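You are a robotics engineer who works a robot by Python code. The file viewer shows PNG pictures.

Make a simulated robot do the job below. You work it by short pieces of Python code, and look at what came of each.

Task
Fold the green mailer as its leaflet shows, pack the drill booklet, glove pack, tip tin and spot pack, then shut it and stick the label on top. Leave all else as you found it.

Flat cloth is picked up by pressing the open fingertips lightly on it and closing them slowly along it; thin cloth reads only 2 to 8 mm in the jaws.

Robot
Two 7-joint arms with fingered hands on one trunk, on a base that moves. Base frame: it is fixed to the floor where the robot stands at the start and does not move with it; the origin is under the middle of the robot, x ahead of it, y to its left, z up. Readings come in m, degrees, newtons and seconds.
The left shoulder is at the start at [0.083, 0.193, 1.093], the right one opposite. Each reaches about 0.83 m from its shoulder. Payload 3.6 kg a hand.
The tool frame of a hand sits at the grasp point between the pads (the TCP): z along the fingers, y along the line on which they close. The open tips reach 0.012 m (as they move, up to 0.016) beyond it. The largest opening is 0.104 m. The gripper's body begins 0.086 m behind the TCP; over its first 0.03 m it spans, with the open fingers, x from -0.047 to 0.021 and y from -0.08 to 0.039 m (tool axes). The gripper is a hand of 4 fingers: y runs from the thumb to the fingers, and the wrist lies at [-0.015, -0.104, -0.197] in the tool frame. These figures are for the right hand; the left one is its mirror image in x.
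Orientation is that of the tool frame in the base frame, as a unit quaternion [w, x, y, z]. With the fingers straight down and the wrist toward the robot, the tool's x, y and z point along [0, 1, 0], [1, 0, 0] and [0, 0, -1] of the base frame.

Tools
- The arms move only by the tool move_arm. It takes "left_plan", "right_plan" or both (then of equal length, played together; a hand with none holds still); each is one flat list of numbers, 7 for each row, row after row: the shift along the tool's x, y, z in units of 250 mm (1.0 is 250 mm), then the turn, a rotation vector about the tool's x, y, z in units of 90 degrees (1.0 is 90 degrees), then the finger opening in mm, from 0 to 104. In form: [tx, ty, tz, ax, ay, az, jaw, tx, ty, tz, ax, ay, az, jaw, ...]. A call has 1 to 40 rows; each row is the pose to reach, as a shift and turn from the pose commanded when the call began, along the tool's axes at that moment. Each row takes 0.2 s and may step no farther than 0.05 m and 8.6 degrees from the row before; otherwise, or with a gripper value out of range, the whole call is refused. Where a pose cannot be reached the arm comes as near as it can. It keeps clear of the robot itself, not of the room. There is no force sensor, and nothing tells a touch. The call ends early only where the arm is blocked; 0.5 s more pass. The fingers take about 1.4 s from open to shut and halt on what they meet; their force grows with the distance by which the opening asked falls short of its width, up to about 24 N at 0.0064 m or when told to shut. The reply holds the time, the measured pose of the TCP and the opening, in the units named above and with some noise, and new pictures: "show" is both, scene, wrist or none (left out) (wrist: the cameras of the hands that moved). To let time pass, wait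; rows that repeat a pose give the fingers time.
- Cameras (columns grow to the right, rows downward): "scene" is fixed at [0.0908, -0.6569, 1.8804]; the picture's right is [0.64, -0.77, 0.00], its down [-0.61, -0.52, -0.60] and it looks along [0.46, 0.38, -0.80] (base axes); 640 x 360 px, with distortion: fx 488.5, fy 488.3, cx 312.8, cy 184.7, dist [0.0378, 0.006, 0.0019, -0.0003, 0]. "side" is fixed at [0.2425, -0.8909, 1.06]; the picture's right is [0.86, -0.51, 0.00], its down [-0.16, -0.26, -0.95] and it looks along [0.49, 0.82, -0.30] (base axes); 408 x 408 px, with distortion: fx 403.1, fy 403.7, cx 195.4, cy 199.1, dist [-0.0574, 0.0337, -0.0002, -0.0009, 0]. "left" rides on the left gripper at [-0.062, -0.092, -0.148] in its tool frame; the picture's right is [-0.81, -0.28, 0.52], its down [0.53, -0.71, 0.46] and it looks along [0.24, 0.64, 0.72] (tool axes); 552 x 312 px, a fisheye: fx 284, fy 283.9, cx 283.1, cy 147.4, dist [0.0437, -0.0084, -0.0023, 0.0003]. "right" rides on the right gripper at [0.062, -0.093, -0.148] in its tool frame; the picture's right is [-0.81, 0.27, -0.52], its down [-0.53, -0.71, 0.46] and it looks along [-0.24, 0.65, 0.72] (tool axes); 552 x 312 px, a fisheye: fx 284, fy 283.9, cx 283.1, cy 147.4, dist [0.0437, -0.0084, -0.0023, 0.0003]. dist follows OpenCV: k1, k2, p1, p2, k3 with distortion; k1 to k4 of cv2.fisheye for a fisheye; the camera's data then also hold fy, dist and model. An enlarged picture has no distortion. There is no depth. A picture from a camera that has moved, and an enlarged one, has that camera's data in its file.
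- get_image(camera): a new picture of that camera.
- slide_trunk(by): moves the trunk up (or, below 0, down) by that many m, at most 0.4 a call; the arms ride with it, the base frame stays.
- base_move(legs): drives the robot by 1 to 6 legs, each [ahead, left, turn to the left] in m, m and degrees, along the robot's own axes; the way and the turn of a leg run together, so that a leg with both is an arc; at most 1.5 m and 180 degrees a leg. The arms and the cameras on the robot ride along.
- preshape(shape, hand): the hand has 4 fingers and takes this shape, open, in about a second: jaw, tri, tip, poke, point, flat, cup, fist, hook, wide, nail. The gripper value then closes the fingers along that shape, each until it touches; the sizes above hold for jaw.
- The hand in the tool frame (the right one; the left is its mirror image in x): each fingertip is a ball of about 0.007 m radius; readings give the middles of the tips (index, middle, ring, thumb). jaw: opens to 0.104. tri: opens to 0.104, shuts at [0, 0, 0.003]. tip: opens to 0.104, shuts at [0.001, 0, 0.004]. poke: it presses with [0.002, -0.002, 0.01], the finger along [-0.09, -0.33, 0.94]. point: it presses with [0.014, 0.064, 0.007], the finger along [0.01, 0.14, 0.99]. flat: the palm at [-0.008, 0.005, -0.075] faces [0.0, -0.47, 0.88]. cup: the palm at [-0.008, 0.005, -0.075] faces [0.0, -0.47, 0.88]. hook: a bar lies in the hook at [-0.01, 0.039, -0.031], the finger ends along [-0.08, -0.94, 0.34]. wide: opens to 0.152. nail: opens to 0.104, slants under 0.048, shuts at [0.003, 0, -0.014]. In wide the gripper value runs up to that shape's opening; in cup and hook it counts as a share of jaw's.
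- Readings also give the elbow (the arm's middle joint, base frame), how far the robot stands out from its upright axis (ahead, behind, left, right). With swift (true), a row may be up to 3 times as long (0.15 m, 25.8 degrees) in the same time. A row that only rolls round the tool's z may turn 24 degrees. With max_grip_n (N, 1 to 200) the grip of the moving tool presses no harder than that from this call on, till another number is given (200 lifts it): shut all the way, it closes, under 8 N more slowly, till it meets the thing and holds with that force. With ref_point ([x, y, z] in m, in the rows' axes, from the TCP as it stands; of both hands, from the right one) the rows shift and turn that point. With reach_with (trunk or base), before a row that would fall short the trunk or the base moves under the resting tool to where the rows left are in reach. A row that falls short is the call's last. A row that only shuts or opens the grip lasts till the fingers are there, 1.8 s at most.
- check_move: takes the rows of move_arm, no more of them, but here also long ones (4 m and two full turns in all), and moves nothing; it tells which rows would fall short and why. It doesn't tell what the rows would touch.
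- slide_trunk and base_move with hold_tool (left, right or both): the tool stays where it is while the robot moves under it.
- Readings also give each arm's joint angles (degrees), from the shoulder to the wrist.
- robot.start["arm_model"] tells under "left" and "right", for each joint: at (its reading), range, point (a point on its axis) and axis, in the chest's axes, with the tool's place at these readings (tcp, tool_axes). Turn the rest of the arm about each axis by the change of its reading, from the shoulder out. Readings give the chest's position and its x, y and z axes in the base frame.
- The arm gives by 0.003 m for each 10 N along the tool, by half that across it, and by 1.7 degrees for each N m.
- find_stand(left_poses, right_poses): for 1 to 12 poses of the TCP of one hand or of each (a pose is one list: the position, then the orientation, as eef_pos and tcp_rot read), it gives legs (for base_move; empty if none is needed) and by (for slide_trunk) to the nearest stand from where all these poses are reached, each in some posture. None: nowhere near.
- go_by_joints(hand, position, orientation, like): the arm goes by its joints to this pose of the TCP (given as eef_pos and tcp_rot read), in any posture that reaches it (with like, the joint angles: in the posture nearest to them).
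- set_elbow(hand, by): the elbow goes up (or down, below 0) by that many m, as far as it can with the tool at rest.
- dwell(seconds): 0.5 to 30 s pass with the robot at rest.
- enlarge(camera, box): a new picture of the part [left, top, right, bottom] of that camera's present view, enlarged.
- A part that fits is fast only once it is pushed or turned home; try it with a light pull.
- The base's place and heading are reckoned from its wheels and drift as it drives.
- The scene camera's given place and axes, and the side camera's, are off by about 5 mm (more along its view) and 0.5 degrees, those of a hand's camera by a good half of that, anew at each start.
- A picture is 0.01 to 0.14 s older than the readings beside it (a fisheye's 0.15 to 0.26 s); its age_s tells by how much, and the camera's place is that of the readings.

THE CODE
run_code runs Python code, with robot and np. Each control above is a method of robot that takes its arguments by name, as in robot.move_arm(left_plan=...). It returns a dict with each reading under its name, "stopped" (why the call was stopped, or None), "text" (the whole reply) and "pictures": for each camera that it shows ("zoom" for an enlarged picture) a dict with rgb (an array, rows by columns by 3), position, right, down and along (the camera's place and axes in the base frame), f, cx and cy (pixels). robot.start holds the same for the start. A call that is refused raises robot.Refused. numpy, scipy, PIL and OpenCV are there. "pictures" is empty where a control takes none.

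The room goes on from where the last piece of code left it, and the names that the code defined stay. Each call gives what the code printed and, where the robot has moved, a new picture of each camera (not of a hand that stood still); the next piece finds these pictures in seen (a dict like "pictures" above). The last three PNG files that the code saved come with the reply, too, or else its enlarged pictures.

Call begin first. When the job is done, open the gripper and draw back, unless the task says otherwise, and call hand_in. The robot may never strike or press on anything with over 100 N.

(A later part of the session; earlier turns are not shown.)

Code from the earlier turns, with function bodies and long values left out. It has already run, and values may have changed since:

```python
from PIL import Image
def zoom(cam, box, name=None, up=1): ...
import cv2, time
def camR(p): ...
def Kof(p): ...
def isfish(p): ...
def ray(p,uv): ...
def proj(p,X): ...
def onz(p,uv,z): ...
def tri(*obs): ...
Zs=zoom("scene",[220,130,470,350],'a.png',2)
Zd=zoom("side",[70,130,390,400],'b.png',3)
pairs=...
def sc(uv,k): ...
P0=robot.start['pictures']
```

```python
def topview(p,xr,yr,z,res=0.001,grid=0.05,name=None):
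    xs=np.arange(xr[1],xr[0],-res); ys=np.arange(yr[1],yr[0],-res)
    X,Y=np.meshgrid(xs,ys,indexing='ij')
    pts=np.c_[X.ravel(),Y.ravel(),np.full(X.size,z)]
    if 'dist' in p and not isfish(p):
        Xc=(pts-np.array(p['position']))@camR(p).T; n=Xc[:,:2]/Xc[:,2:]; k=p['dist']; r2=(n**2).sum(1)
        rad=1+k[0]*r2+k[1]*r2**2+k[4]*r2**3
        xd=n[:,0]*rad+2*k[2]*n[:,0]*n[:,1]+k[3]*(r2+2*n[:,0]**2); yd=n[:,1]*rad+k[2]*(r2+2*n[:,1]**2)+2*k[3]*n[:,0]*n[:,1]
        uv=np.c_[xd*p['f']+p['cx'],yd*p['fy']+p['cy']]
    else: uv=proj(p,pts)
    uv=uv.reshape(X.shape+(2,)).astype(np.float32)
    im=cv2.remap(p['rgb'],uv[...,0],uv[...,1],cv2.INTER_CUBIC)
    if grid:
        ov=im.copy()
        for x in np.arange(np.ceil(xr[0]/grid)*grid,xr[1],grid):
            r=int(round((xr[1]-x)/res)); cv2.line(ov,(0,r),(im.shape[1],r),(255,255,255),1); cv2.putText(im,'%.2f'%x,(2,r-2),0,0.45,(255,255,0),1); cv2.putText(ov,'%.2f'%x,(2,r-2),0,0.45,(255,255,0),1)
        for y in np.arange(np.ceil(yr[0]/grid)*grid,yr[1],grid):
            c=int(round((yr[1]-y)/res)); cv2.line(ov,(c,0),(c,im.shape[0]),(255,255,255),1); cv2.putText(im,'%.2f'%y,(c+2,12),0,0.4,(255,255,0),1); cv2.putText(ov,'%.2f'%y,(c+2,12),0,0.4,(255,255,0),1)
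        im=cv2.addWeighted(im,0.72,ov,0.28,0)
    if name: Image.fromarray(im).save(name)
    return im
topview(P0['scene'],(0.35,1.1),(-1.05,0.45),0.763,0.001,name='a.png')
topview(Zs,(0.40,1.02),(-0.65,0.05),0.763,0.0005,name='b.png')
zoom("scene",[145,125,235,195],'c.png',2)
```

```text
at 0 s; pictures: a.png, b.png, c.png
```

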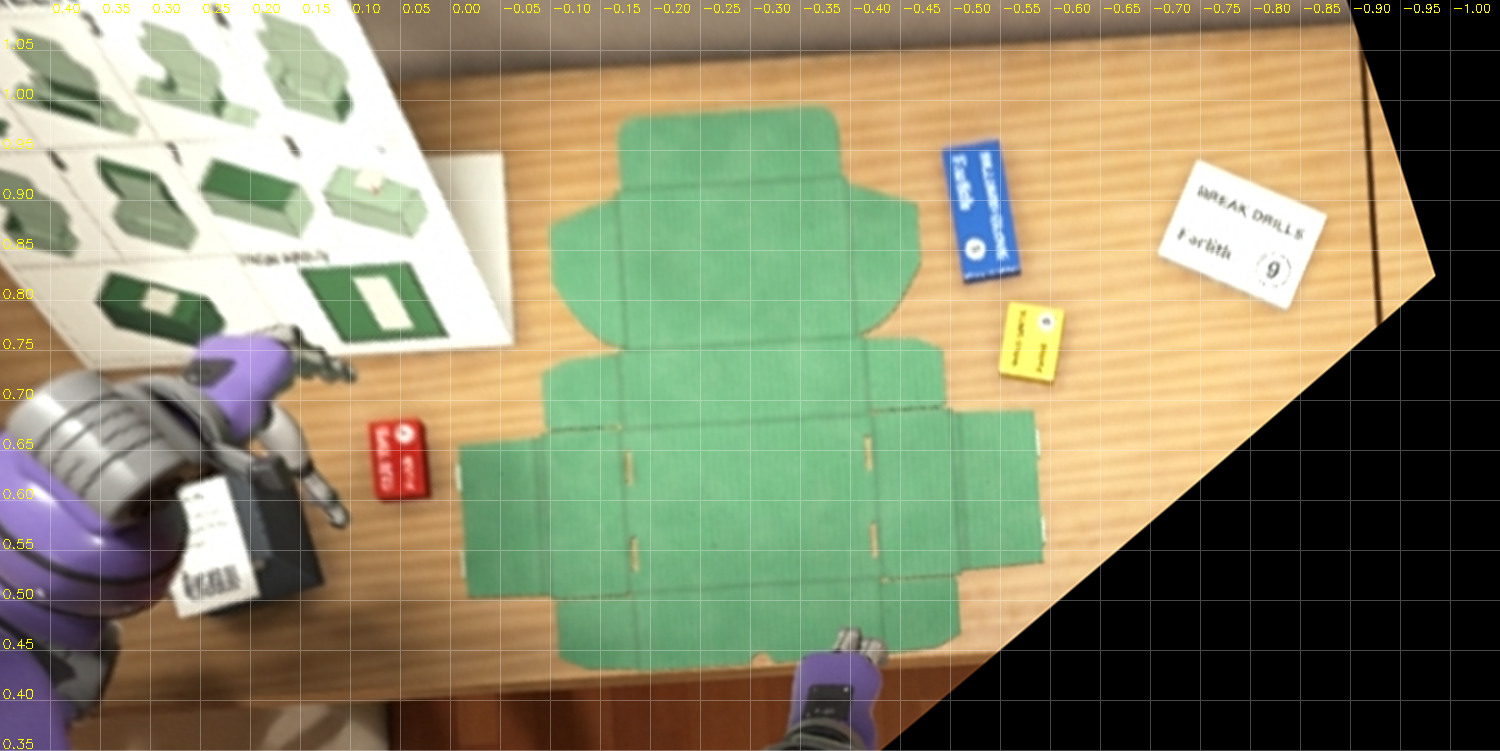

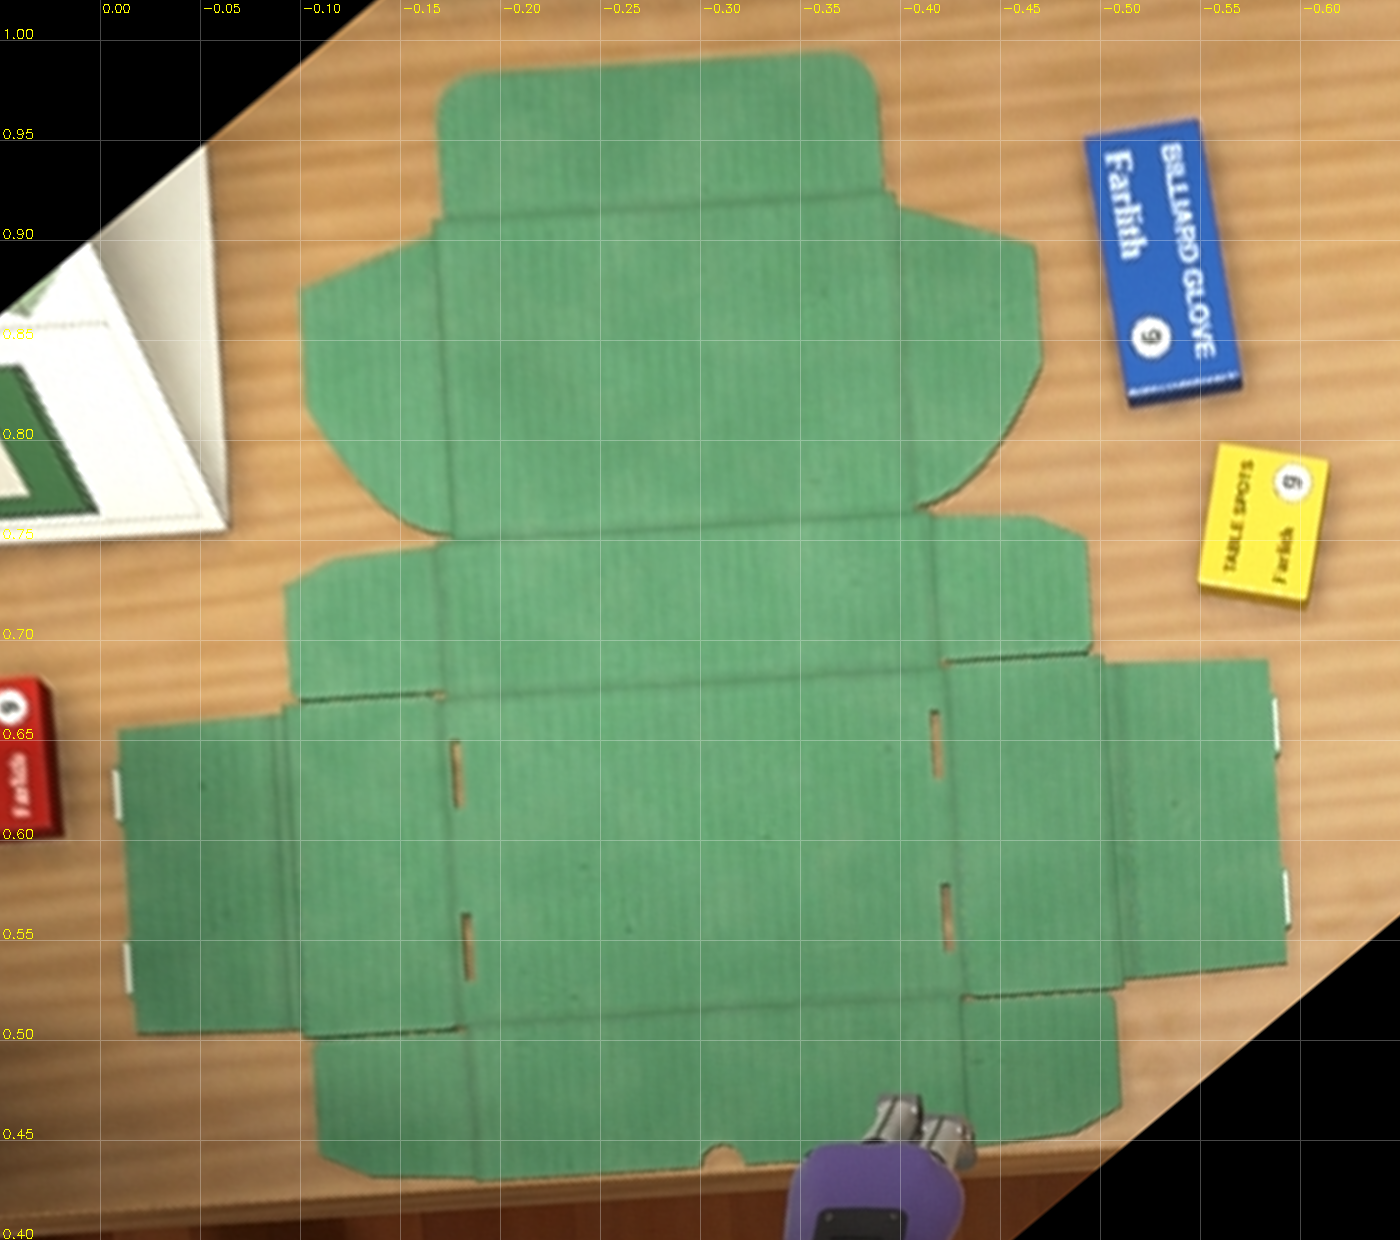

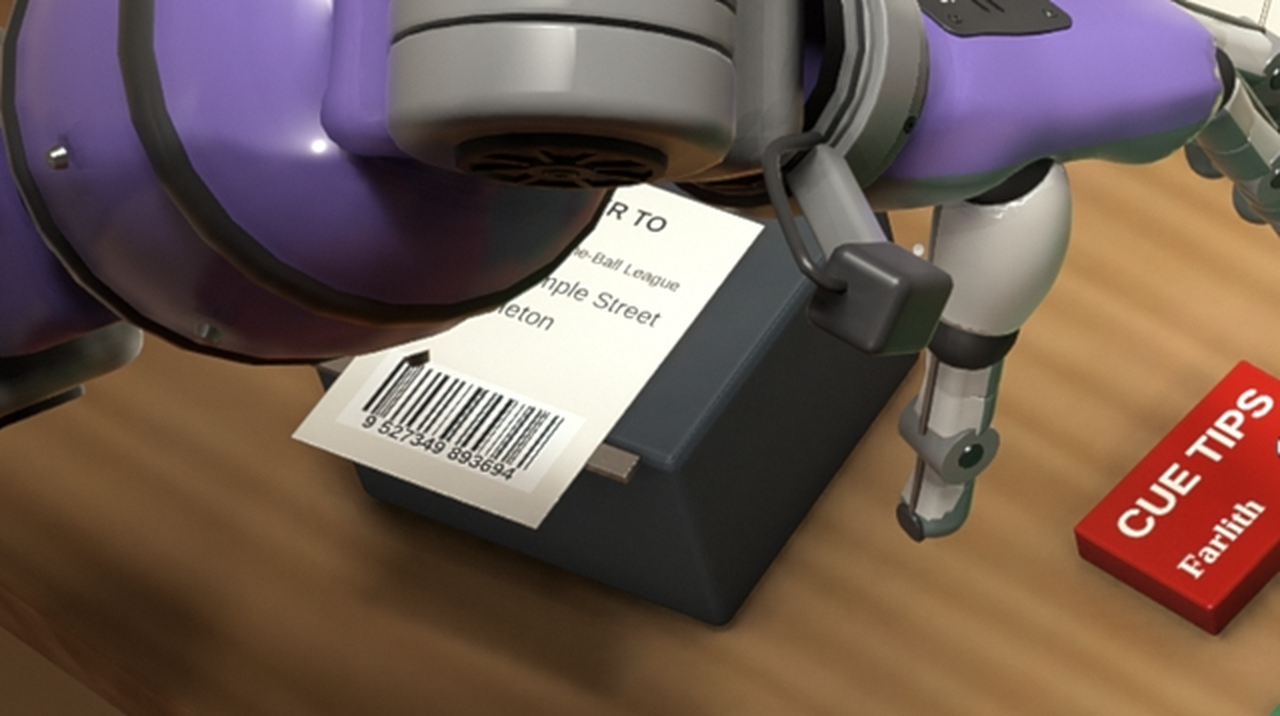

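```python
src=r'''
import numpy as np, cv2
from scipy.spatial.transform import Rotation as Rot, Slerp
def q2R(q): return Rot.from_quat([q[1],q[2],q[3],q[0]]).as_matrix()
def R2q(R):
    q=Rot.from_matrix(R).as_quat(); return [float(q[3]),float(q[0]),float(q[1]),float(q[2])]
def rv(ax,deg): 
    ax=np.array(ax,float); return Rot.from_rotvec(ax/np.linalg.norm(ax)*np.radians(deg)).as_matrix()
def Rx(d): return rv([1,0,0],d)
def Ry(d): return rv([0,1,0],d)
def Rz(d): return rv([0,0,1],d)
R0=np.array([[0,1,0],[1,0,0],[0,0,-1]],float).T
def ang(Ra,Rb): return np.degrees(np.linalg.norm(Rot.from_matrix(Ra.T@Rb).as_rotvec()))
def A(*a): return np.array(a,float)
S={'last':robot.start}
cmd={}; jaw={'left':104.,'right':104.}
def meas(h,r=None):
    r=r or S['last']; return np.array(r[h+'_eef_pos'],float),q2R(r[h+'_tcp_rot'])
def sync(hs=('left','right')):
    for h in hs: cmd[h]=meas(h)
def tips(h,r=None):
    r=r or S['last']; p,R=meas(h,r); return p+np.array(r[h+'_fingertips'])@R.T
def upd(r):
    S['last']=r; return r
def rows_for(h,poses,base=None):
    p0,Rr=base or cmd[h]; out=[]
    for p,R,j in poses:
        out+=list(Rr.T@(p-p0)/0.25)+list(Rot.from_matrix(Rr.T@R).as_rotvec()/(np.pi/2))+[float(j)]
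    return [float(x) for x in out]
def interp(a,b,n):
    rvv=Rot.from_matrix(a[1].T@b[1]).as_rotvec()
    return [(a[0]+(b[0]-a[0])*t,a[1]@Rot.from_rotvec(rvv*t).as_matrix(),a[2]+(b[2]-a[2])*t) for t in np.arange(1,n+1)/n]
def nsteps(a,b,v,w): return max(1,int(np.ceil(max(np.linalg.norm(b[0]-a[0])/v,ang(a[1],b[1])/w)-1e-6)))
def fill(h,wps):
    cur=(cmd[h][0],cmd[h][1],jaw[h]); out=[cur]
    for w in wps:
        w=tuple(w)+(None,)*(3-len(w))
        cur=(cur[0] if w[0] is None else np.array(w[0],float),cur[1] if w[1] is None else w[1],cur[2] if w[2] is None else float(w[2])); out.append(cur)
    return out
def dense(left=None,right=None,v=0.03,w=7):
    W={h:fill(h,x) for h,x in (('left',left),('right',right)) if x is not None}
    m=max(len(x) for x in W.values())
    for h in W: W[h]+= [W[h][-1]]*(m-len(W[h]))
    D={h:[] for h in W}
    for i in range(1,m):
        n=max(nsteps(W[h][i-1],W[h][i],v,w) for h in W)
        for h in W: D[h]+=interp(W[h][i-1],W[h][i],n)
    return D
def err(h):
    p,R=meas(h); return (p-cmd[h][0])*1000, np.degrees(Rot.from_matrix(R@cmd[h][1].T).as_rotvec())
def report(hs=('left','right')):
    r=S['last']
    for h in hs:
        e,a=err(h); print(h[0].upper(),'p',np.round(meas(h)[0],4),'err mm',np.round(e,1),'deg',np.round(a,1),'open',r[h+'_opening'],'q',np.round(r[h+'_joint angles']).astype(int),'elb',np.round(r[h+'_elbow'],2))
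class Stop(Exception): pass
def play(D,show='none',quiet=False,strict=True,**kw):
    n=len(next(iter(D.values())))
    k=int(np.ceil(n/40)); 
    for idx in np.array_split(np.arange(n),k):
        args={h+'_plan':rows_for(h,[D[h][i] for i in idx]) for h in D}
        if show!='none' and idx[-1]==n-1: args['show']=show
        r=upd(robot.move_arm(**args,**kw))
        for h in D: cmd[h]=D[h][idx[-1]][:2]; jaw[h]=D[h][idx[-1]][2]
        if r['stopped']:
            print('STOPPED:',r['stopped']); print(r['text'][:400]); report(D.keys()); sync(D.keys())
            if strict: raise Stop(r['stopped'])
            return r
    if not quiet: report(D.keys())
    return r
def go(left=None,right=None,v=0.03,w=7,**kw): return play(dense(left,right,v,w),**kw)
def chk(left=None,right=None,v=0.2,w=30):
    D=dense(left,right,v,w)
    r=robot.check_move(**{h+'_plan':rows_for(h,D[h]) for h in D}); print(r['text']); return r
def shape(h,s):
    r=upd(robot.preshape(shape=s,hand=h)); jaw[h]=152. if s=='wide' else 104.; return r
def grip(h,j,**kw):
    return play({h:[(cmd[h][0],cmd[h][1],float(j))]},**kw)
# arm model
AM=robot.start['arm_model']
def chest(r=None):
    r=r or S['last']; return np.array(r['chest position'],float),np.array(r['chest axes'],float).T
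def fk(h,q,ch=None,full=False):
    m=AM[h]; R=np.eye(3); t=np.zeros(3); pts=[]; axs=[]
    for i in range(7):
        a=np.array(m['axis'][i]); pt=np.array(m['point'][i]); pts.append(R@pt+t); axs.append(R@a)
        Ri=rv(a,q[i]-m['at'][i]); t=t+R@(pt-Ri@pt); R=R@Ri
    c,C=ch or chest()
    p=c+C@(R@np.array(m['tcp'])+t); Rt=C@R@np.array(m['tool_axes']).T
    if full: return p,Rt,np.array(pts)@C.T+c,np.array(axs)@C.T
    return p,Rt
def ik(h,p,R,q0=None,ch=None,iters=80,mid=0.0,margin=3):
    q=np.array(q0 if q0 is not None else S['last'][h+'_joint angles'],float); rg=np.array(AM[h]['range']); lo=rg[:,0]+margin; hi=rg[:,1]-margin
    q=np.clip(q,lo,hi)
    for it in range(iters):
        pp,RR,pts,axs=fk(h,q,ch,True)
        e=np.r_[p-pp,0.3*Rot.from_matrix(R@RR.T).as_rotvec()]
        if np.linalg.norm(e)<3e-4 and (mid==0 or it>iters*0.6): break
        J=np.vstack([np.cross(axs,pp-pts).T,0.3*axs.T])
        free=np.ones(7,bool)
        for _ in range(2):
            Jf=J*free; Ji=Jf.T@np.linalg.inv(Jf@Jf.T+1e-4*np.eye(6)); dq=Ji@e
            if mid and it<iters*0.6:
                u=(q-rg.mean(1))/(rg[:,1]-rg[:,0])*2
                dq+=(np.eye(7)-Ji@Jf)@(-mid*u**5*free)
            free&=~(((q<=lo)&(dq<0))|((q>=hi)&(dq>0)))
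        dq=np.degrees(dq); dq*=min(1,15/max(1e-9,np.abs(dq).max())); q=np.clip(q+dq,lo,hi)
    return q,float(np.linalg.norm(e))
'''
open('lib1.py','w').write(src); exec(src)
sync()
for h in cmd: 
    p,R=fk(h,S['last'][h+'_joint angles']); print(p,meas(h)[0],ang(R,meas(h)[1]))
print(robot.start['text'])
r=robot.check_move(right_plan=[0,0,-0.4,0,0,0,104]); print(r['text'])
```

```text
[ 0.5493 -0.0224  0.9538] [ 0.5504 -0.0232  0.9547] 0.07766597420358563
[ 0.3272 -0.4348  0.9179] [ 0.3285 -0.4346  0.916 ] 0.14088693165582827
time_s: 0.0
left_eef_pos: [0.5504, -0.0232, 0.9547]
left_tcp_rot: [0.0, 0.707, 0.707, 0.0]
left_opening: 0.1036
left_shape: jaw
left_fingertips: [[-0.0067, 0.0583, 0.0034], [0.0111, 0.0583, 0.004], [0.0281, 0.0605, 0.0001], [0.0, -0.059, 0.002]]
left_joint angles: [96.8, 6.7, -47.7, 103.4, 26.5, -115.2, 55.1]
left_elbow: [0.3722, 0.208, 0.9742]
right_eef_pos: [0.3285, -0.4346, 0.916]
right_tcp_rot: [0.001, 0.707, 0.707, 0.001]
right_opening: 0.1038
right_shape: jaw
right_fingertips: [[0.0063, 0.0577, 0.0032], [-0.0106, 0.0586, 0.0034], [-0.0279, 0.0592, -0.0002], [0.0, -0.0593, 0.0021]]
right_joint angles: [44.3, 146.6, -57.0, 132.9, 41.6, 8.2, 75.9]
right_elbow: [0.0477, -0.3876, 1.3381]
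trunk travel left (down, up): [-0.324, 0.212]
robot x, y, heading: [0.0019, -0.0029, 0.0]
stands out: [0.626, 0.28, 0.274, 0.516]
chest position: [0.066, 0.0003, 1.1036]
chest axes: [[0.8382, 0.0, -0.5453], [0.0, 1.0, 0.0], [0.5453, 0.0, 0.8382]]
every row is in reach
right fingertips at the last pose, as now bent (base frame): [[0.385, -0.429, 1.015], [0.386, -0.446, 1.014], [0.386, -0.463, 1.018], [0.268, -0.435, 1.016]]
at 0 s; pictures: scene, side
```

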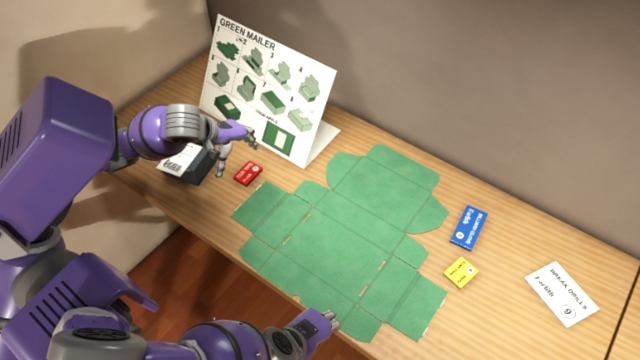

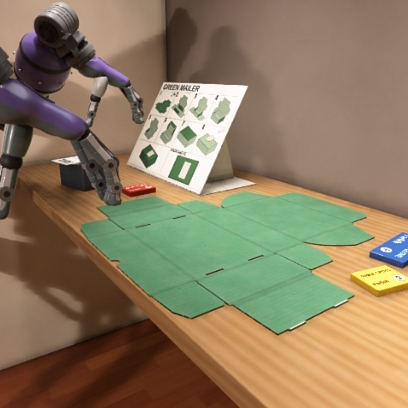

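```python
Rt=Rz(-31)@R0
chk(right=[(A(0.47,-0.50,0.96),Rt)])
go(right=[(A(0.47,-0.50,0.96),Rt)])
def zoom_at(cam,X,half,name=None,up=1):
    p=P0[cam] if cam in('scene','side') else robot.get_image(camera=cam)['pictures'][cam]
    u,v=proj(p,X)[0]; H,W=p['rgb'].shape[:2]
    hw=half; hh=half*H/W
    u=np.clip(u,hw,W-hw); v=np.clip(v,hh,H-hh)
    return zoom(cam,[int(u-hw),int(v-hh),int(u+hw),int(v+hh)],name,up)
def sheet(ims,name,cols=4,labels=None):
    ims=[np.ascontiguousarray(i).copy() for i in ims]
    h=max(i.shape[0] for i in ims); w=max(i.shape[1] for i in ims)
    rows=int(np.ceil(len(ims)/cols)); out=np.zeros((rows*h,cols*w,3),np.uint8)
    for k,i in enumerate(ims):
        if labels: cv2.putText(i,str(labels[k]),(5,18),0,0.6,(255,255,0),2)
        out[k//cols*h:k//cols*h+i.shape[0],k%cols*w:k%cols*w+i.shape[1]]=i
    Image.fromarray(out).save(name)
HS={}
def shot(lbl):
    p=zoom_at('side',cmd['right'][0]+[0,0,0.05],115); HS[lbl]=(p,S['last'])
    print(lbl,S['last']['right_opening'],S['last']['right_fingertips'])
shot('jaw104')
for j in (50,0): grip('right',j,quiet=True); shot('jaw%d'%j)
shape('right','nail'); shot('nail104')
for j in (45,25,0): grip('right',j,quiet=True); shot('nail%d'%j)
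shape('right','point'); shot('point')
sheet([v[0]['rgb'] for v in HS.values()],'a.png',4,list(HS))
```

```text
right hand would fall short: row 2 (row 2: joint 2, 7 at its end (1 is at the shoulder); short by 0.071 m and 14.0 degrees; another posture of the arm reaches the last pose; with reach_with the robot looks for a place from which the rows are in reach)
right fingertips at the last pose, as now bent (base frame): [[0.522, -0.525, 0.959], [0.514, -0.54, 0.958], [0.505, -0.555, 0.962], [0.419, -0.47, 0.96]]
R p [ 0.4052 -0.4726  0.9416] err mm [-64.8  27.4 -18.4] deg [ 0.2 -0.3 14. ] open 0.1034 q [ 31 147 -42 121 -19   3 162] elb [ 0.11 -0.38  1.34]
jaw104 0.1034 [[0.0063, 0.0577, 0.0032], [-0.0106, 0.0586, 0.0034], [-0.0279, 0.0592, -0.0002], [0.0, -0.0593, 0.0021]]
jaw50 0.048 [[0.0061, 0.0327, 0.0045], [-0.0114, 0.0316, 0.0046], [-0.0266, 0.0336, 0.0004], [-0.0003, -0.0309, 0.0026]]
jaw0 0.0001 [[0.0053, 0.0034, 0.003], [-0.0109, 0.0025, 0.0039], [-0.0269, 0.0038, 0.001], [0.0006, -0.007, 0.003]]
nail104 0.0956 [[0.0004, 0.0545, 0.0046], [-0.0092, -0.0039, -0.047], [-0.0244, -0.0088, -0.052], [0.0001, -0.0527, 0.005]]
nail45 0.0438 [[0.001, 0.0291, -0.0139], [-0.0092, -0.0039, -0.047], [-0.0247, -0.007, -0.0553], [0.001, -0.0297, -0.0156]]
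nail25 0.026 [[0.0024, 0.0195, -0.0139], [-0.0092, -0.0039, -0.047], [-0.0247, -0.007, -0.0553], [0.0017, -0.0214, -0.0148]]
nail0 0.0 [[0.0035, 0.0052, -0.0129], [-0.0075, -0.0039, -0.0474], [-0.0247, -0.007, -0.0553], [0.0024, -0.0075, -0.0138]]
point 0.0 [[0.0139, 0.0666, -0.0021], [-0.01, -0.0084, -0.0511], [-0.0242, -0.0096, -0.0604], [0.0185, 0.0339, -0.0282]]
at 14 s; pictures: scene, right, side, a.png
```

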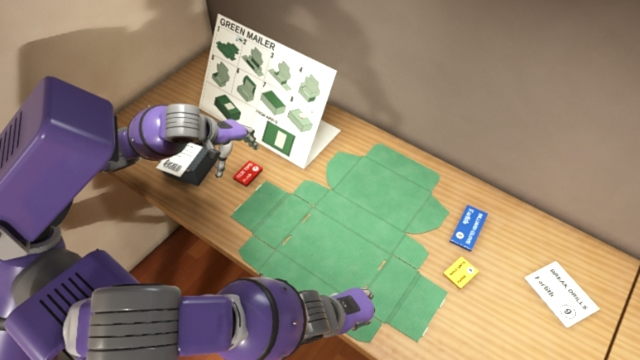

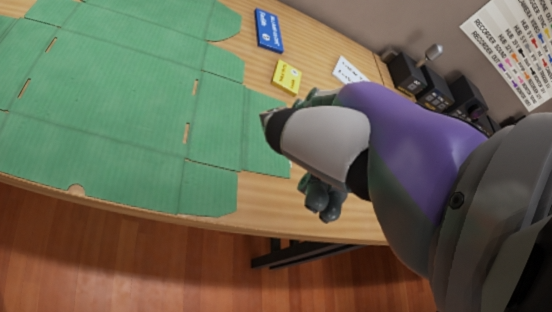

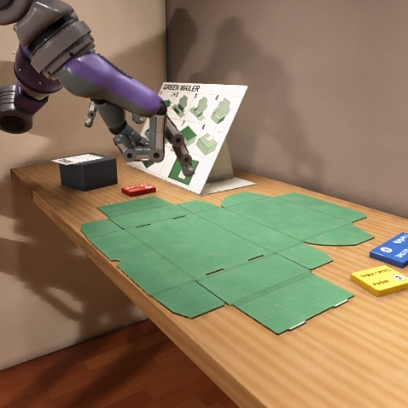

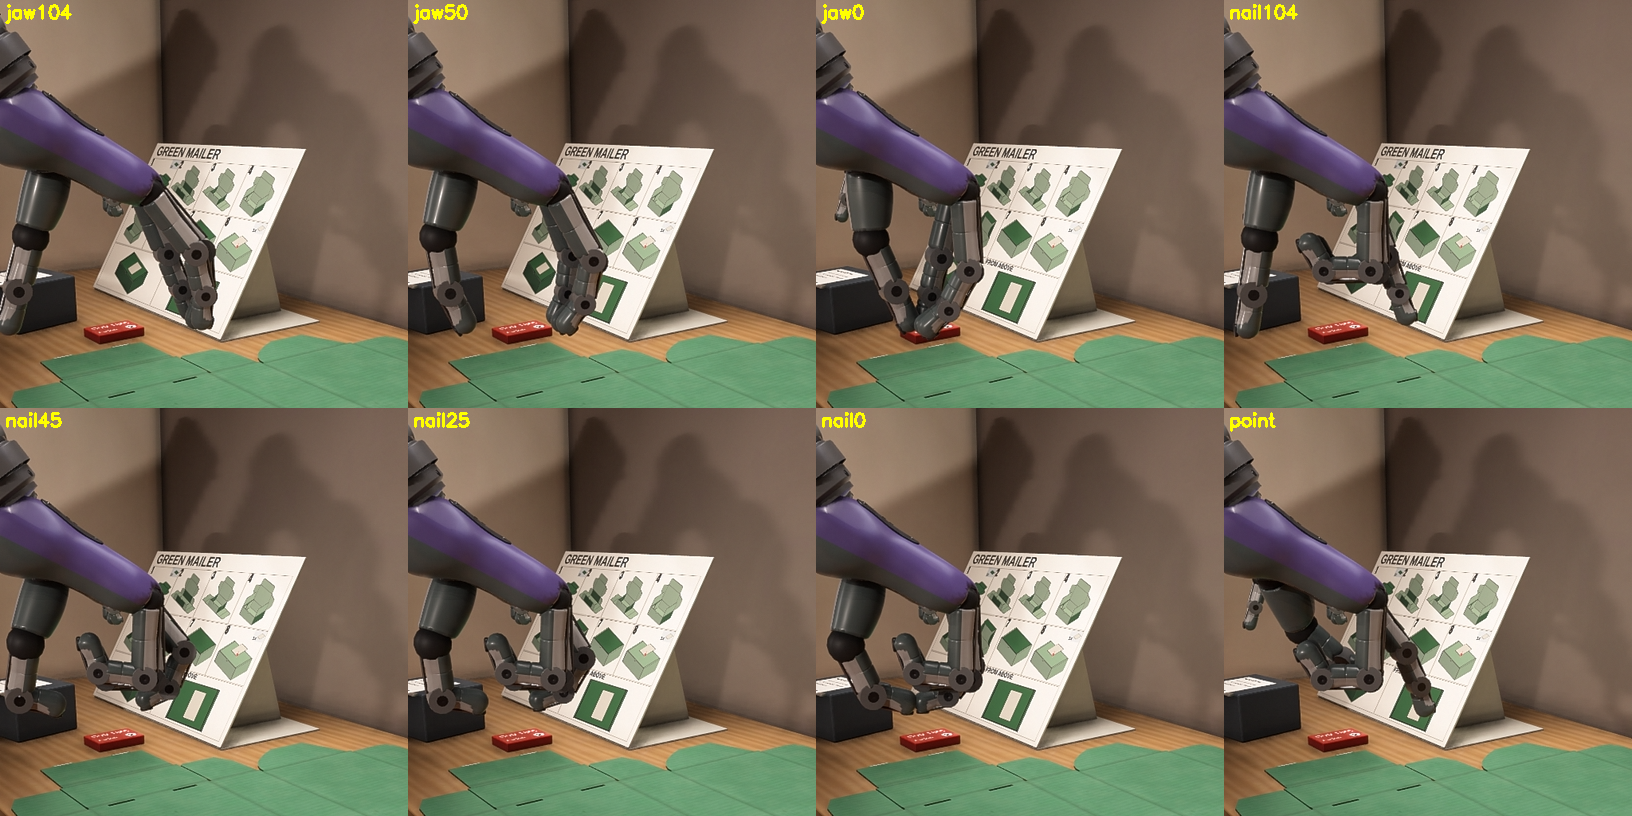

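```python
sync()
print(S['last']['text'][:300])
HS2=dict(HS); HS.clear()
for s in ['point','poke','flat','hook','cup','fist','tip','wide']:
    shape('right',s); shot(s)
sheet([v[0]['rgb'] for v in HS.values()],'a.png',4,list(HS))
HS2.update({k+'_o':v for k,v in HS.items()})
shape('right','nail'); grip('right',45,quiet=True)
zoom_at('side',cmd['right'][0]+[0,0,0.02],55,'b.png',2.5)
shape('right','jaw')
```

```text
time_s: 13.5
left_eef_pos: [0.5504, -0.0232, 0.9547]
left_tcp_rot: [0.0, 0.707, 0.707, 0.0]
left_opening: 0.1036
left_shape: jaw
left_fingertips: [[-0.0067, 0.0583, 0.0034], [0.0111, 0.0583, 0.004], [0.0281, 0.0605, 0.0001], [0.0, -0.059, 0.002]]
left_joint angles: [96.8, 6.7, -47.7, 103.4, 26.5, -1
point 0.096 [[0.0143, 0.0629, 0.0001], [-0.0099, -0.0069, -0.0588], [-0.0253, -0.0099, -0.063], [0.0173, 0.0317, -0.0271]]
poke 0.0 [[0.0013, 0.0072, 0.0052], [-0.0091, -0.005, -0.0409], [-0.0247, -0.0064, -0.0517], [0.0099, 0.0021, -0.0398]]
flat 0.0 [[0.0107, 0.0924, -0.0194], [-0.0098, 0.102, -0.0158], [-0.0318, 0.0901, -0.0172], [0.0438, 0.0548, -0.0473]]
hook 0.04 [[0.0085, 0.0335, -0.0152], [-0.0096, 0.0398, -0.0083], [-0.0278, 0.0324, -0.015], [0.0489, 0.0495, -0.0435]]
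cup 0.0564 [[0.0185, 0.0972, -0.0261], [-0.0099, 0.1093, -0.0216], [-0.0383, 0.0987, -0.0264], [0.0536, 0.0407, -0.0358]]
fist 0.0002 [[0.0061, -0.0059, -0.0547], [-0.0096, -0.0079, -0.052], [-0.0252, -0.01, -0.0589], [0.021, 0.0193, -0.019]]
tip 0.0937 [[0.0005, 0.0541, 0.0043], [-0.0096, -0.0033, -0.0481], [-0.0252, -0.0082, -0.0554], [0.0036, -0.0525, 0.0042]]
wide 0.1506 [[0.0056, 0.0816, -0.0134], [-0.0114, 0.0767, -0.0102], [-0.0284, 0.0766, -0.0126], [0.0008, -0.0832, -0.0148]]
at 26 s; pictures: scene, right, side, a.png, b.png
```

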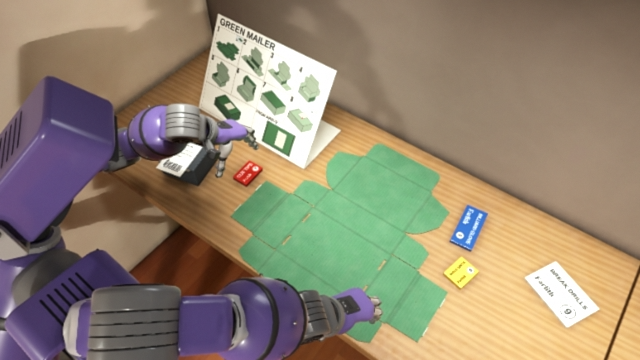

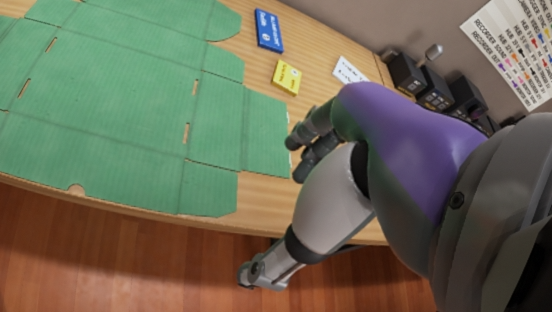

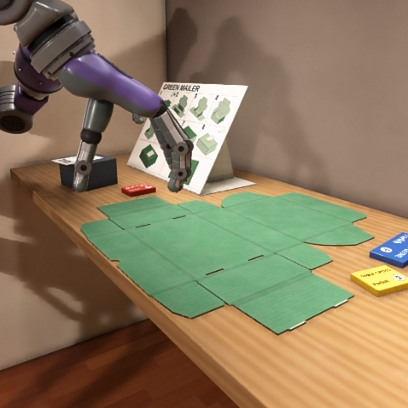

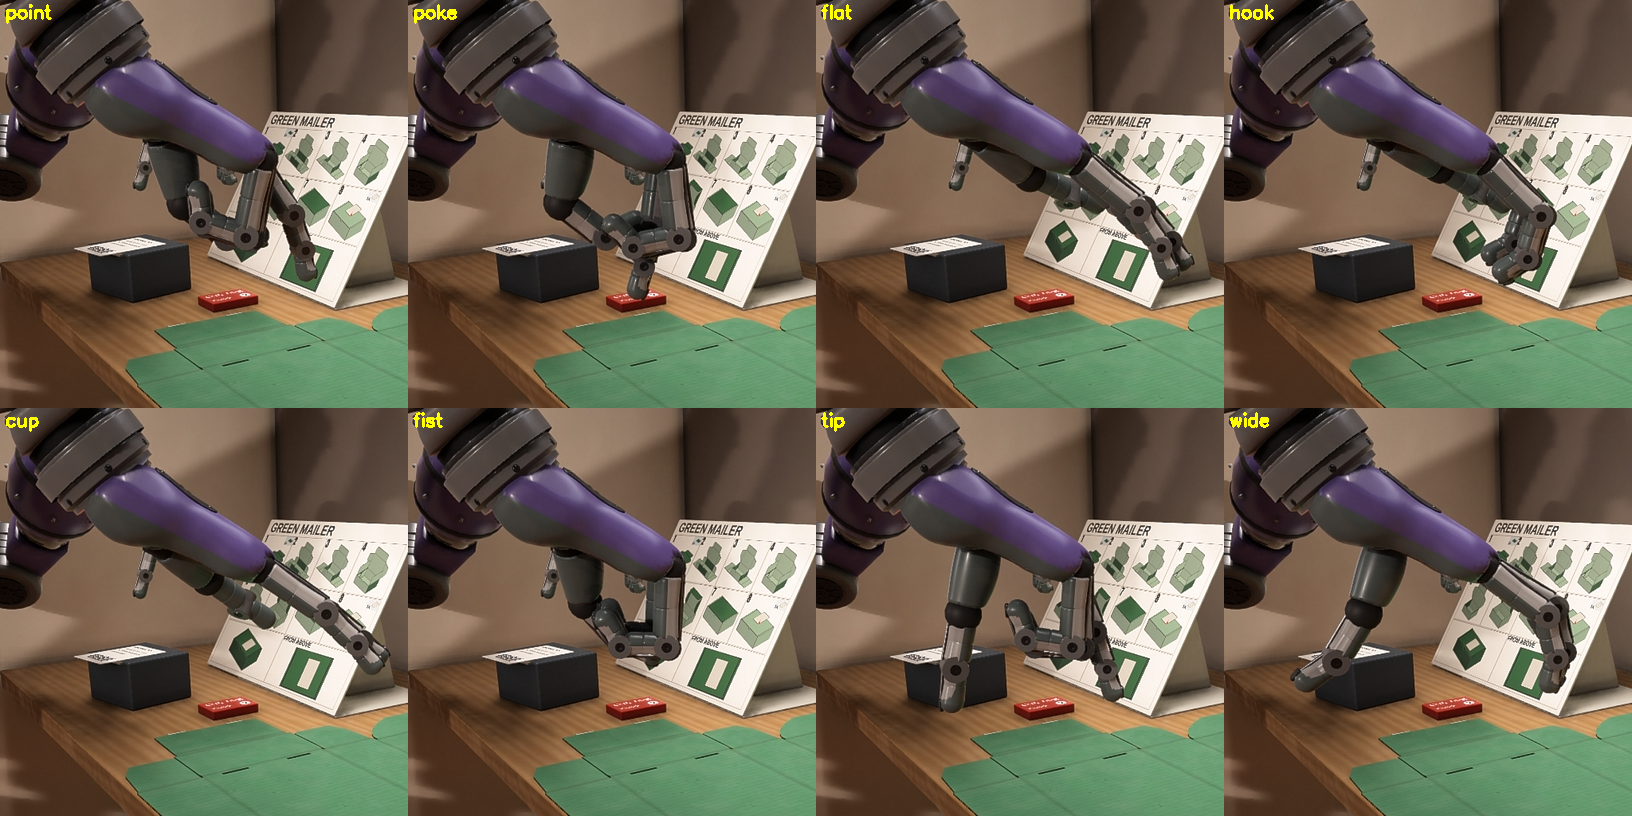

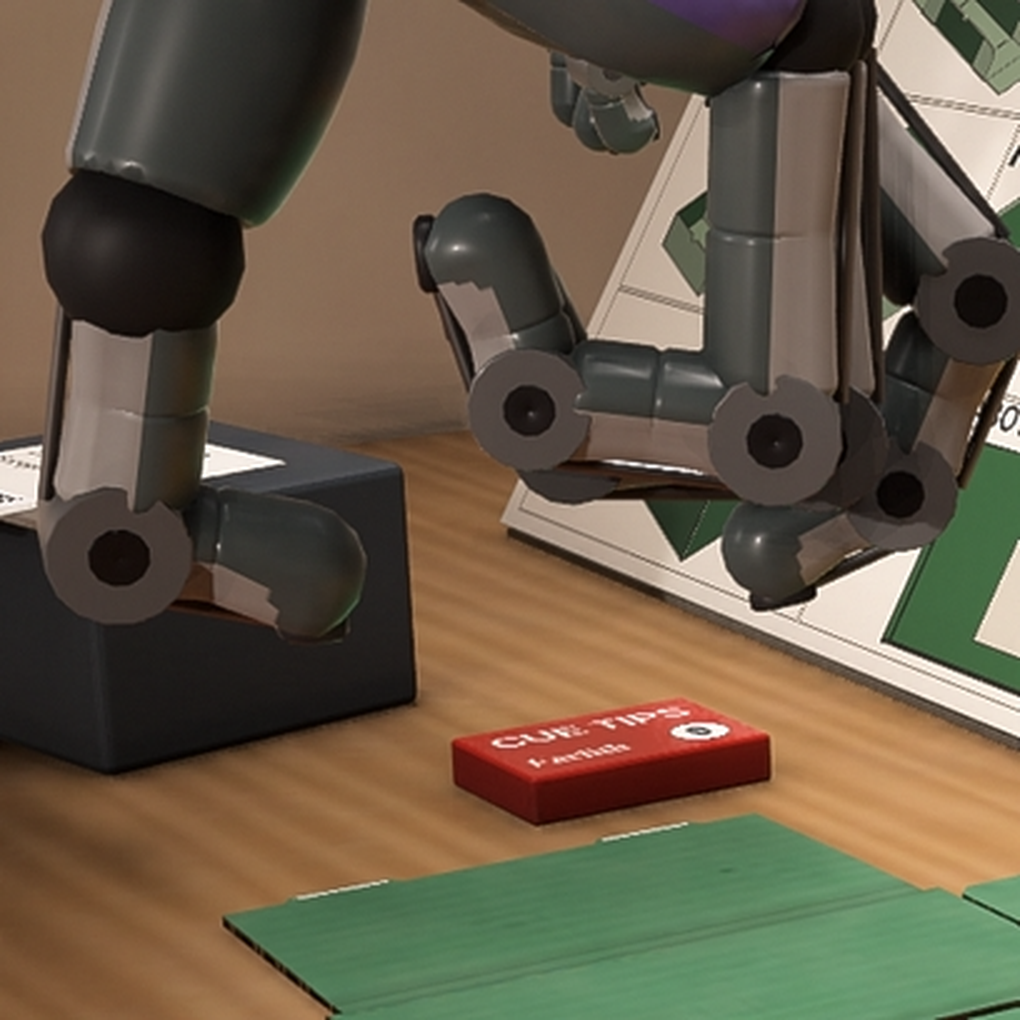

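```python
CH={0:chest()}
r=upd(robot.slide_trunk(by=0.10)); print(r['text']); CH[0.1]=chest()
r=upd(robot.slide_trunk(by=0.10)); print(r['text']); CH[0.2]=chest()
sync()
```

```text
time_s: 27.6
left_eef_pos: [0.5502, -0.0227, 1.0532]
left_tcp_rot: [0.0, 0.707, 0.707, -0.001]
left_opening: 0.1036
left_shape: jaw
left_fingertips: [[-0.0067, 0.0583, 0.0034], [0.0111, 0.0583, 0.004], [0.0281, 0.0605, 0.0001], [0.0, -0.059, 0.002]]
left_joint angles: [86.4, 1.9, -41.1, 99.3, 18.3, -115.0, 46.3]
left_elbow: [0.3492, 0.1855, 1.059]
right_eef_pos: [0.4056, -0.4723, 1.0409]
right_tcp_rot: [-0.003, 0.804, 0.595, 0.003]
right_opening: 0.0998
right_shape: jaw
right_fingertips: [[0.0062, 0.0585, 0.0025], [-0.0119, 0.0594, 0.0042], [-0.0267, 0.0597, -0.0004], [-0.0001, -0.0608, 0.0013]]
right_joint angles: [21.1, 146.8, -38.9, 118.4, -20.2, 4.0, 165.1]
right_elbow: [0.1075, -0.3775, 1.4417]
trunk travel left (down, up): [-0.424, 0.112]
robot x, y, heading: [0.0019, -0.0029, 0.0]
stands out: [0.626, 0.26, 0.26, 0.529]
chest position: [0.0481, 0.0009, 1.1997]
chest axes: [[0.8978, 0.0, -0.4404], [0.0, 1.0, 0.0], [0.4404, 0.0, 0.8978]]
time_s: 29.4
left_eef_pos: [0.5507, -0.0222, 1.1524]
left_tcp_rot: [-0.001, 0.708, 0.706, -0.002]
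left_opening: 0.1036
left_shape: jaw
left_fingertips: [[-0.0067, 0.0583, 0.0034], [0.0111, 0.0583, 0.004], [0.0281, 0.0605, 0.0001], [0.0, -0.059, 0.002]]
left_joint angles: [68.8, -4.8, -32.6, 86.4, 8.2, -107.2, 34.4]
left_elbow: [0.2899, 0.1506, 1.1639]
right_eef_pos: [0.4054, -0.4727, 1.139]
right_tcp_rot: [-0.004, 0.804, 0.595, 0.004]
right_opening: 0.0998
right_shape: jaw
right_fingertips: [[0.0062, 0.0585, 0.0025], [-0.0119, 0.0594, 0.0042], [-0.0267, 0.0597, -0.0004], [-0.0001, -0.0608, 0.0013]]
right_joint angles: [-6.2, 146.7, -31.2, 110.0, -0.5, 4.4, 151.0]
right_elbow: [0.1113, -0.3762, 1.5386]
trunk travel left (down, up): [-0.524, 0.012]
robot x, y, heading: [0.002, -0.0029, 0.0]
stands out: [0.627, 0.26, 0.26, 0.532]
chest position: [-0.0051, -0.0002, 1.3055]
chest axes: [[0.9845, 0.0001, -0.1751], [-0.0001, 1.0, 0.0], [0.1751, 0.0, 0.9845]]
at 29 s; pictures: scene, right, left, side
```

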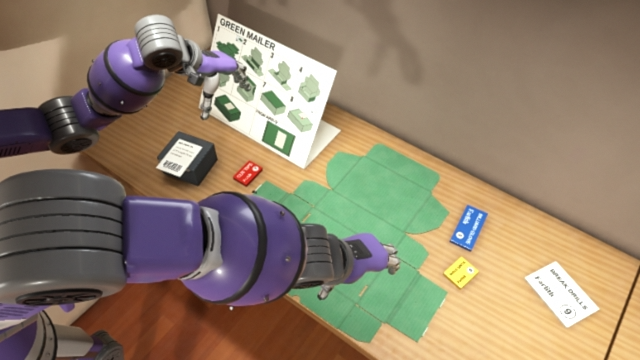

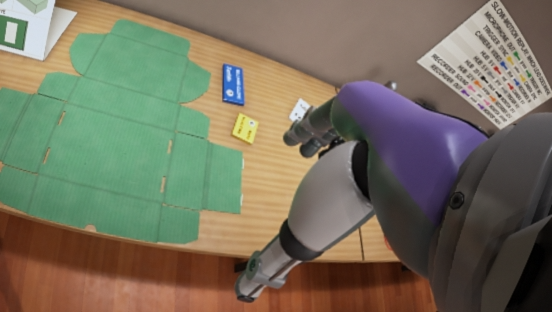

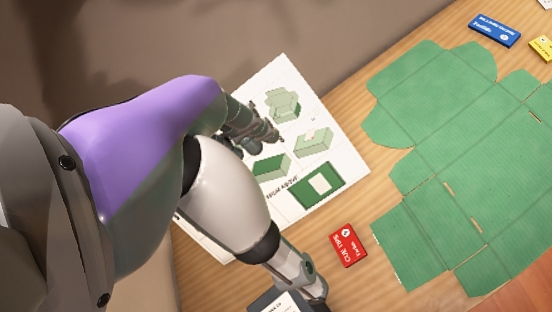

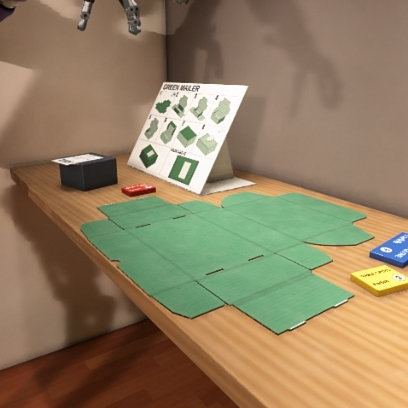

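```python
REF={'scene':seen['scene'],'side':seen['side'],'left':seen['left'],'right':seen['right']}
REF['label']=zoom("scene",[145,125,235,195],'a.png',2)
REF['sideZ']=zoom("side",[70,130,390,400])
def sols(h,p,R,ch,n=30,seed=0):
    rng=np.random.default_rng(seed); rg=np.array(AM[h]['range']); out=[]
    for k in range(n):
        q,e=ik(h,p,R,rng.uniform(rg[:,0]*0.7,rg[:,1]*0.7),ch,iters=100,mid=0.3)
        if e<1e-3 and not any(np.abs(q-o).max()<20 for o in out): out.append(q)
    out.sort(key=lambda q:-np.minimum(q-rg[:,0],rg[:,1]-q).min())
    return out
for t in (0,0.1,0.2):
  for p,R in [(A(0.52,-0.08,0.78),Rz(20)@R0),(A(0.40,-0.03,0.77),Rz(20)@Ry(-50)@R0)]:
    for q in sols('right',p,R,CH[t],10)[:3]:
        print(t,p,np.round(q),np.round(fk('right',q,CH[t],True)[2][3],2))
```

```text
0 [ 0.52 -0.08  0.78] [ 66.  31. -42. 116.  29. -84.  31.] [ 0.25 -0.34  0.87]
0 [ 0.52 -0.08  0.78] [ 107.   45.  -94.  116. -139.   62. -117.] [ 0.31 -0.39  1.03]
0 [ 0.52 -0.08  0.78] [-47. 142.  55. 116.  41. -47.  83.] [ 0.34 -0.37  1.12]
0 [ 0.4  -0.03  0.77] [ 10.  28. -37. 130. -67. -27.  73.] [-0.01 -0.32  0.82]
0 [ 0.4  -0.03  0.77] [ -3.   1. -17. 130.  33. -10. -42.] [-0.08 -0.19  0.82]
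0 [ 0.4  -0.03  0.77] [ -2.   6. -20. 130.  -1.  -8.  -6.] [-0.07 -0.22  0.82]
0.1 [ 0.52 -0.08  0.78] [ 45.  20. -32. 102.  18. -71.  15.] [ 0.19 -0.28  0.92]
0.1 [ 0.52 -0.08  0.78] [  89.   40.  -95.  102. -150.   51. -117.] [ 0.3  -0.37  1.07]
0.1 [ 0.4  -0.03  0.77] [ -2.   8. -20. 107.  12.   9. -14.] [-0.05 -0.22  0.9 ]
0.1 [ 0.4  -0.03  0.77] [ -4.   1. -15. 107. -36.  11.  29.] [-0.07 -0.19  0.91]
0.1 [ 0.4  -0.03  0.77] [  -6.  -10.   -6.  107.  110.  -21. -124.] [-0.07 -0.14  0.91]
0.2 [ 0.52 -0.08  0.78] [ 57.  26. -82.  69.  29. -36.  45.] [ 0.23 -0.3   1.11]
0.2 [ 0.52 -0.08  0.78] [ 34.  11. -32.  69.  18. -48.   6.] [ 0.16 -0.24  1.03]
0.2 [ 0.52 -0.08  0.78] [  67.   26.  -99.   69. -150.   31. -121.] [ 0.26 -0.3   1.14]
0.2 [ 0.4  -0.03  0.77] [  2.   9. -29.  70.  20.  29. -14.] [-0.01 -0.22  0.99]
0.2 [ 0.4  -0.03  0.77] [ -1.   2. -18.  70.  -5.  28.   2.] [-0.02 -0.19  0.99]
0.2 [ 0.4  -0.03  0.77] [  -2.  -18.   13.   70.  118.  -41. -145.] [-0.02 -0.1   1.  ]
at 29 s; pictures: a.png
```

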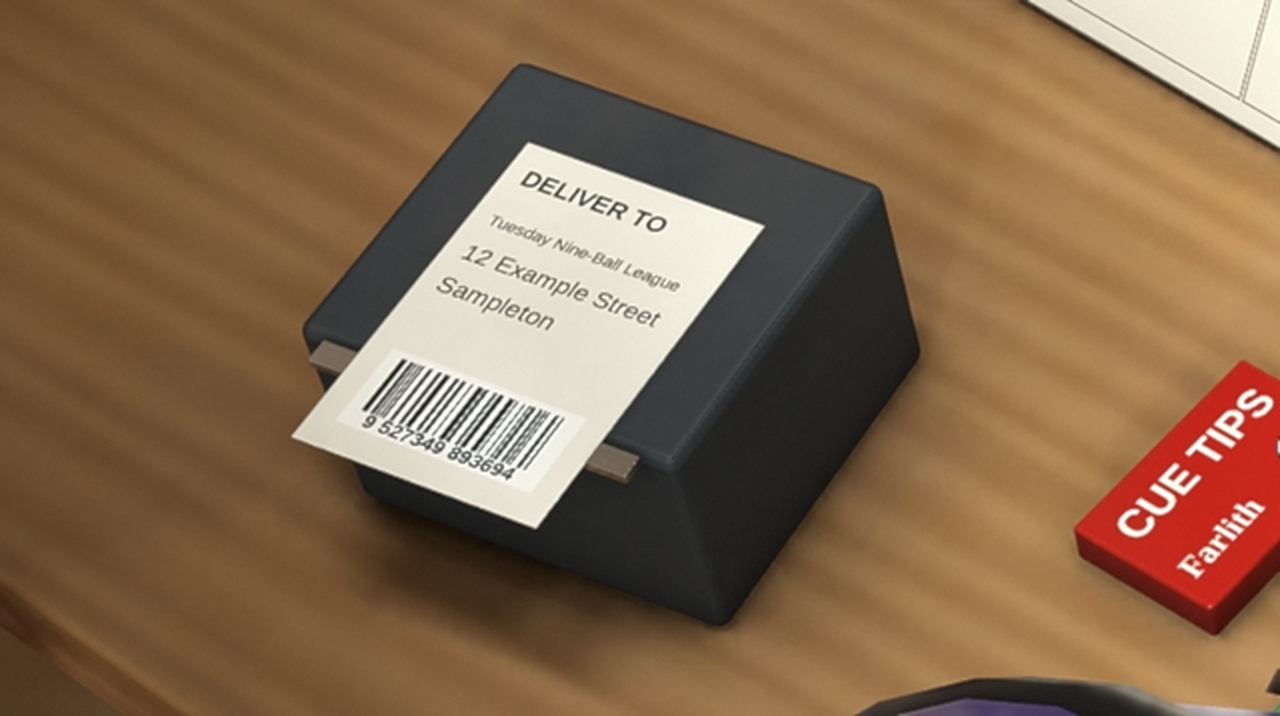

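```python
def byjoints(h,p,R,like):
    r=upd(robot.go_by_joints(hand=h,position=[float(x) for x in p],orientation=R2q(R),like=[float(x) for x in like]))
    if r['stopped']: print('STOP',r['stopped'])
    sync([h]); report([h]); return r
p=A(0.48,-0.26,1.10); R=Rz(15)@Ry(-25)@R0
q,e=ik('right',p,R,[50,30,-40,110,20,-70,20],mid=0.3); print(q,e)
byjoints('right',p,R,q)
chk(left=[(A(0.48,0.20,1.10),Rz(-15)@Ry(-25)@R0)])
```

```text
[ 23.1361  65.1307 -13.6617 124.7434  42.0982 -47.6152  31.0388] 2.7534101295851444e-07
R p [ 0.4814 -0.2599  1.1   ] err mm [0. 0. 0.] deg [0. 0. 0.] open 0.0998 q [ 24  65 -14 125  42 -48  31] elb [ 0.07 -0.47  1.18]
every row is in reach
left fingertips at the last pose, as now bent (base frame): [[0.529, 0.18, 1.124], [0.534, 0.196, 1.123], [0.538, 0.213, 1.127], [0.428, 0.213, 1.075]]
at 32 s; pictures: scene, right, side
```

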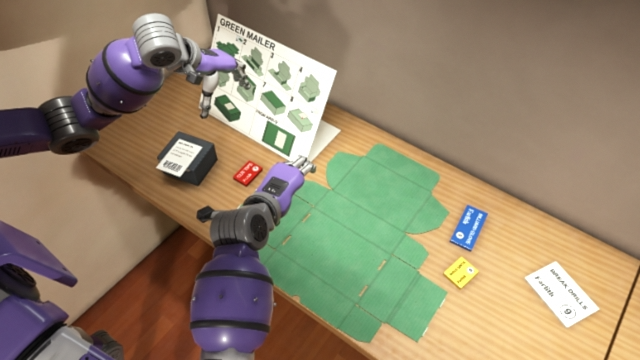

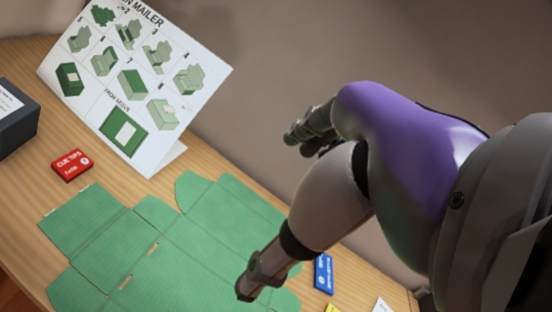

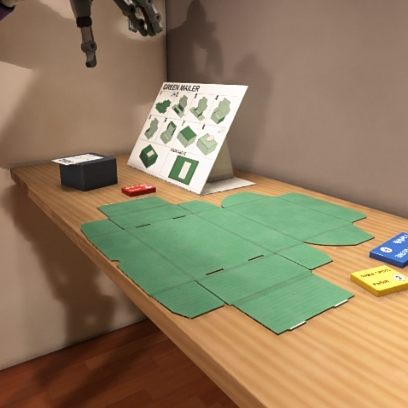

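```python
_play=play
def play(D,check=True,**kw):
    if check:
        n=len(next(iter(D.values()))); idx=np.unique(np.round(np.linspace(0,n-1,min(n,40))).astype(int))
        r=robot.check_move(**{h+'_plan':rows_for(h,[D[h][i] for i in idx]) for h in D})
        if 'every row is in reach' not in r['text']:
            print(r['text']); raise Stop('reach')
    r=_play(D,**kw)
    for h in D:
        e,a=err(h)
        if np.linalg.norm(e)>10 or np.linalg.norm(a)>4: print('!!! far from command',h,e,a, r['text'][-300:])
    return r
go(left=[(A(0.48,0.20,1.10),Rz(-15)@Ry(-25)@R0)])
r=upd(robot.slide_trunk(by=-0.07)); sync()
r=upd(robot.base_move(legs=[[0.0,-0.333,3.3]])); print(r['text']); sync()
```

```text
L p [0.4795 0.2005 1.1061] err mm [-0.5  0.5  6.1] deg [-0.1 -0.4  0. ] open 0.1036 q [ 28  46 -13 129  33 -65  26] elb [0.11 0.41 1.1 ]
time_s: 39.7
left_eef_pos: [0.4754, -0.0897, 1.031]
left_tcp_rot: [0.167, 0.753, 0.621, 0.138]
left_opening: 0.1036
left_shape: jaw
left_fingertips: [[-0.0067, 0.0583, 0.0034], [0.0111, 0.0583, 0.004], [0.0281, 0.0605, 0.0001], [0.0, -0.059, 0.002]]
left_joint angles: [32.0, 48.5, -7.5, 138.1, 32.5, -67.1, 28.8]
left_elbow: [0.0992, 0.1076, 1.0245]
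right_eef_pos: [0.5092, -0.5484, 1.03]
right_tcp_rot: [0.125, 0.567, 0.794, 0.178]
right_opening: 0.0998
right_shape: jaw
right_fingertips: [[0.0062, 0.0585, 0.0025], [-0.0119, 0.0594, 0.0042], [-0.0267, 0.0597, -0.0004], [-0.0001, -0.0608, 0.0013]]
right_joint angles: [19.6, 67.2, 1.0, 133.1, 41.4, -48.3, 33.7]
right_elbow: [0.1229, -0.799, 1.1041]
trunk travel left (down, up): [-0.455, 0.081]
robot x, y, heading: [0.0153, -0.3213, 4.1]
stands out: [0.55, 0.26, 0.501, 0.559]
chest position: [0.0487, -0.3203, 1.2348]
chest axes: [[0.9211, 0.0654, -0.3839], [-0.0707, 0.9975, 0.0004], [0.3829, 0.0268, 0.9234]]
at 40 s; pictures: scene, right, left, side
```

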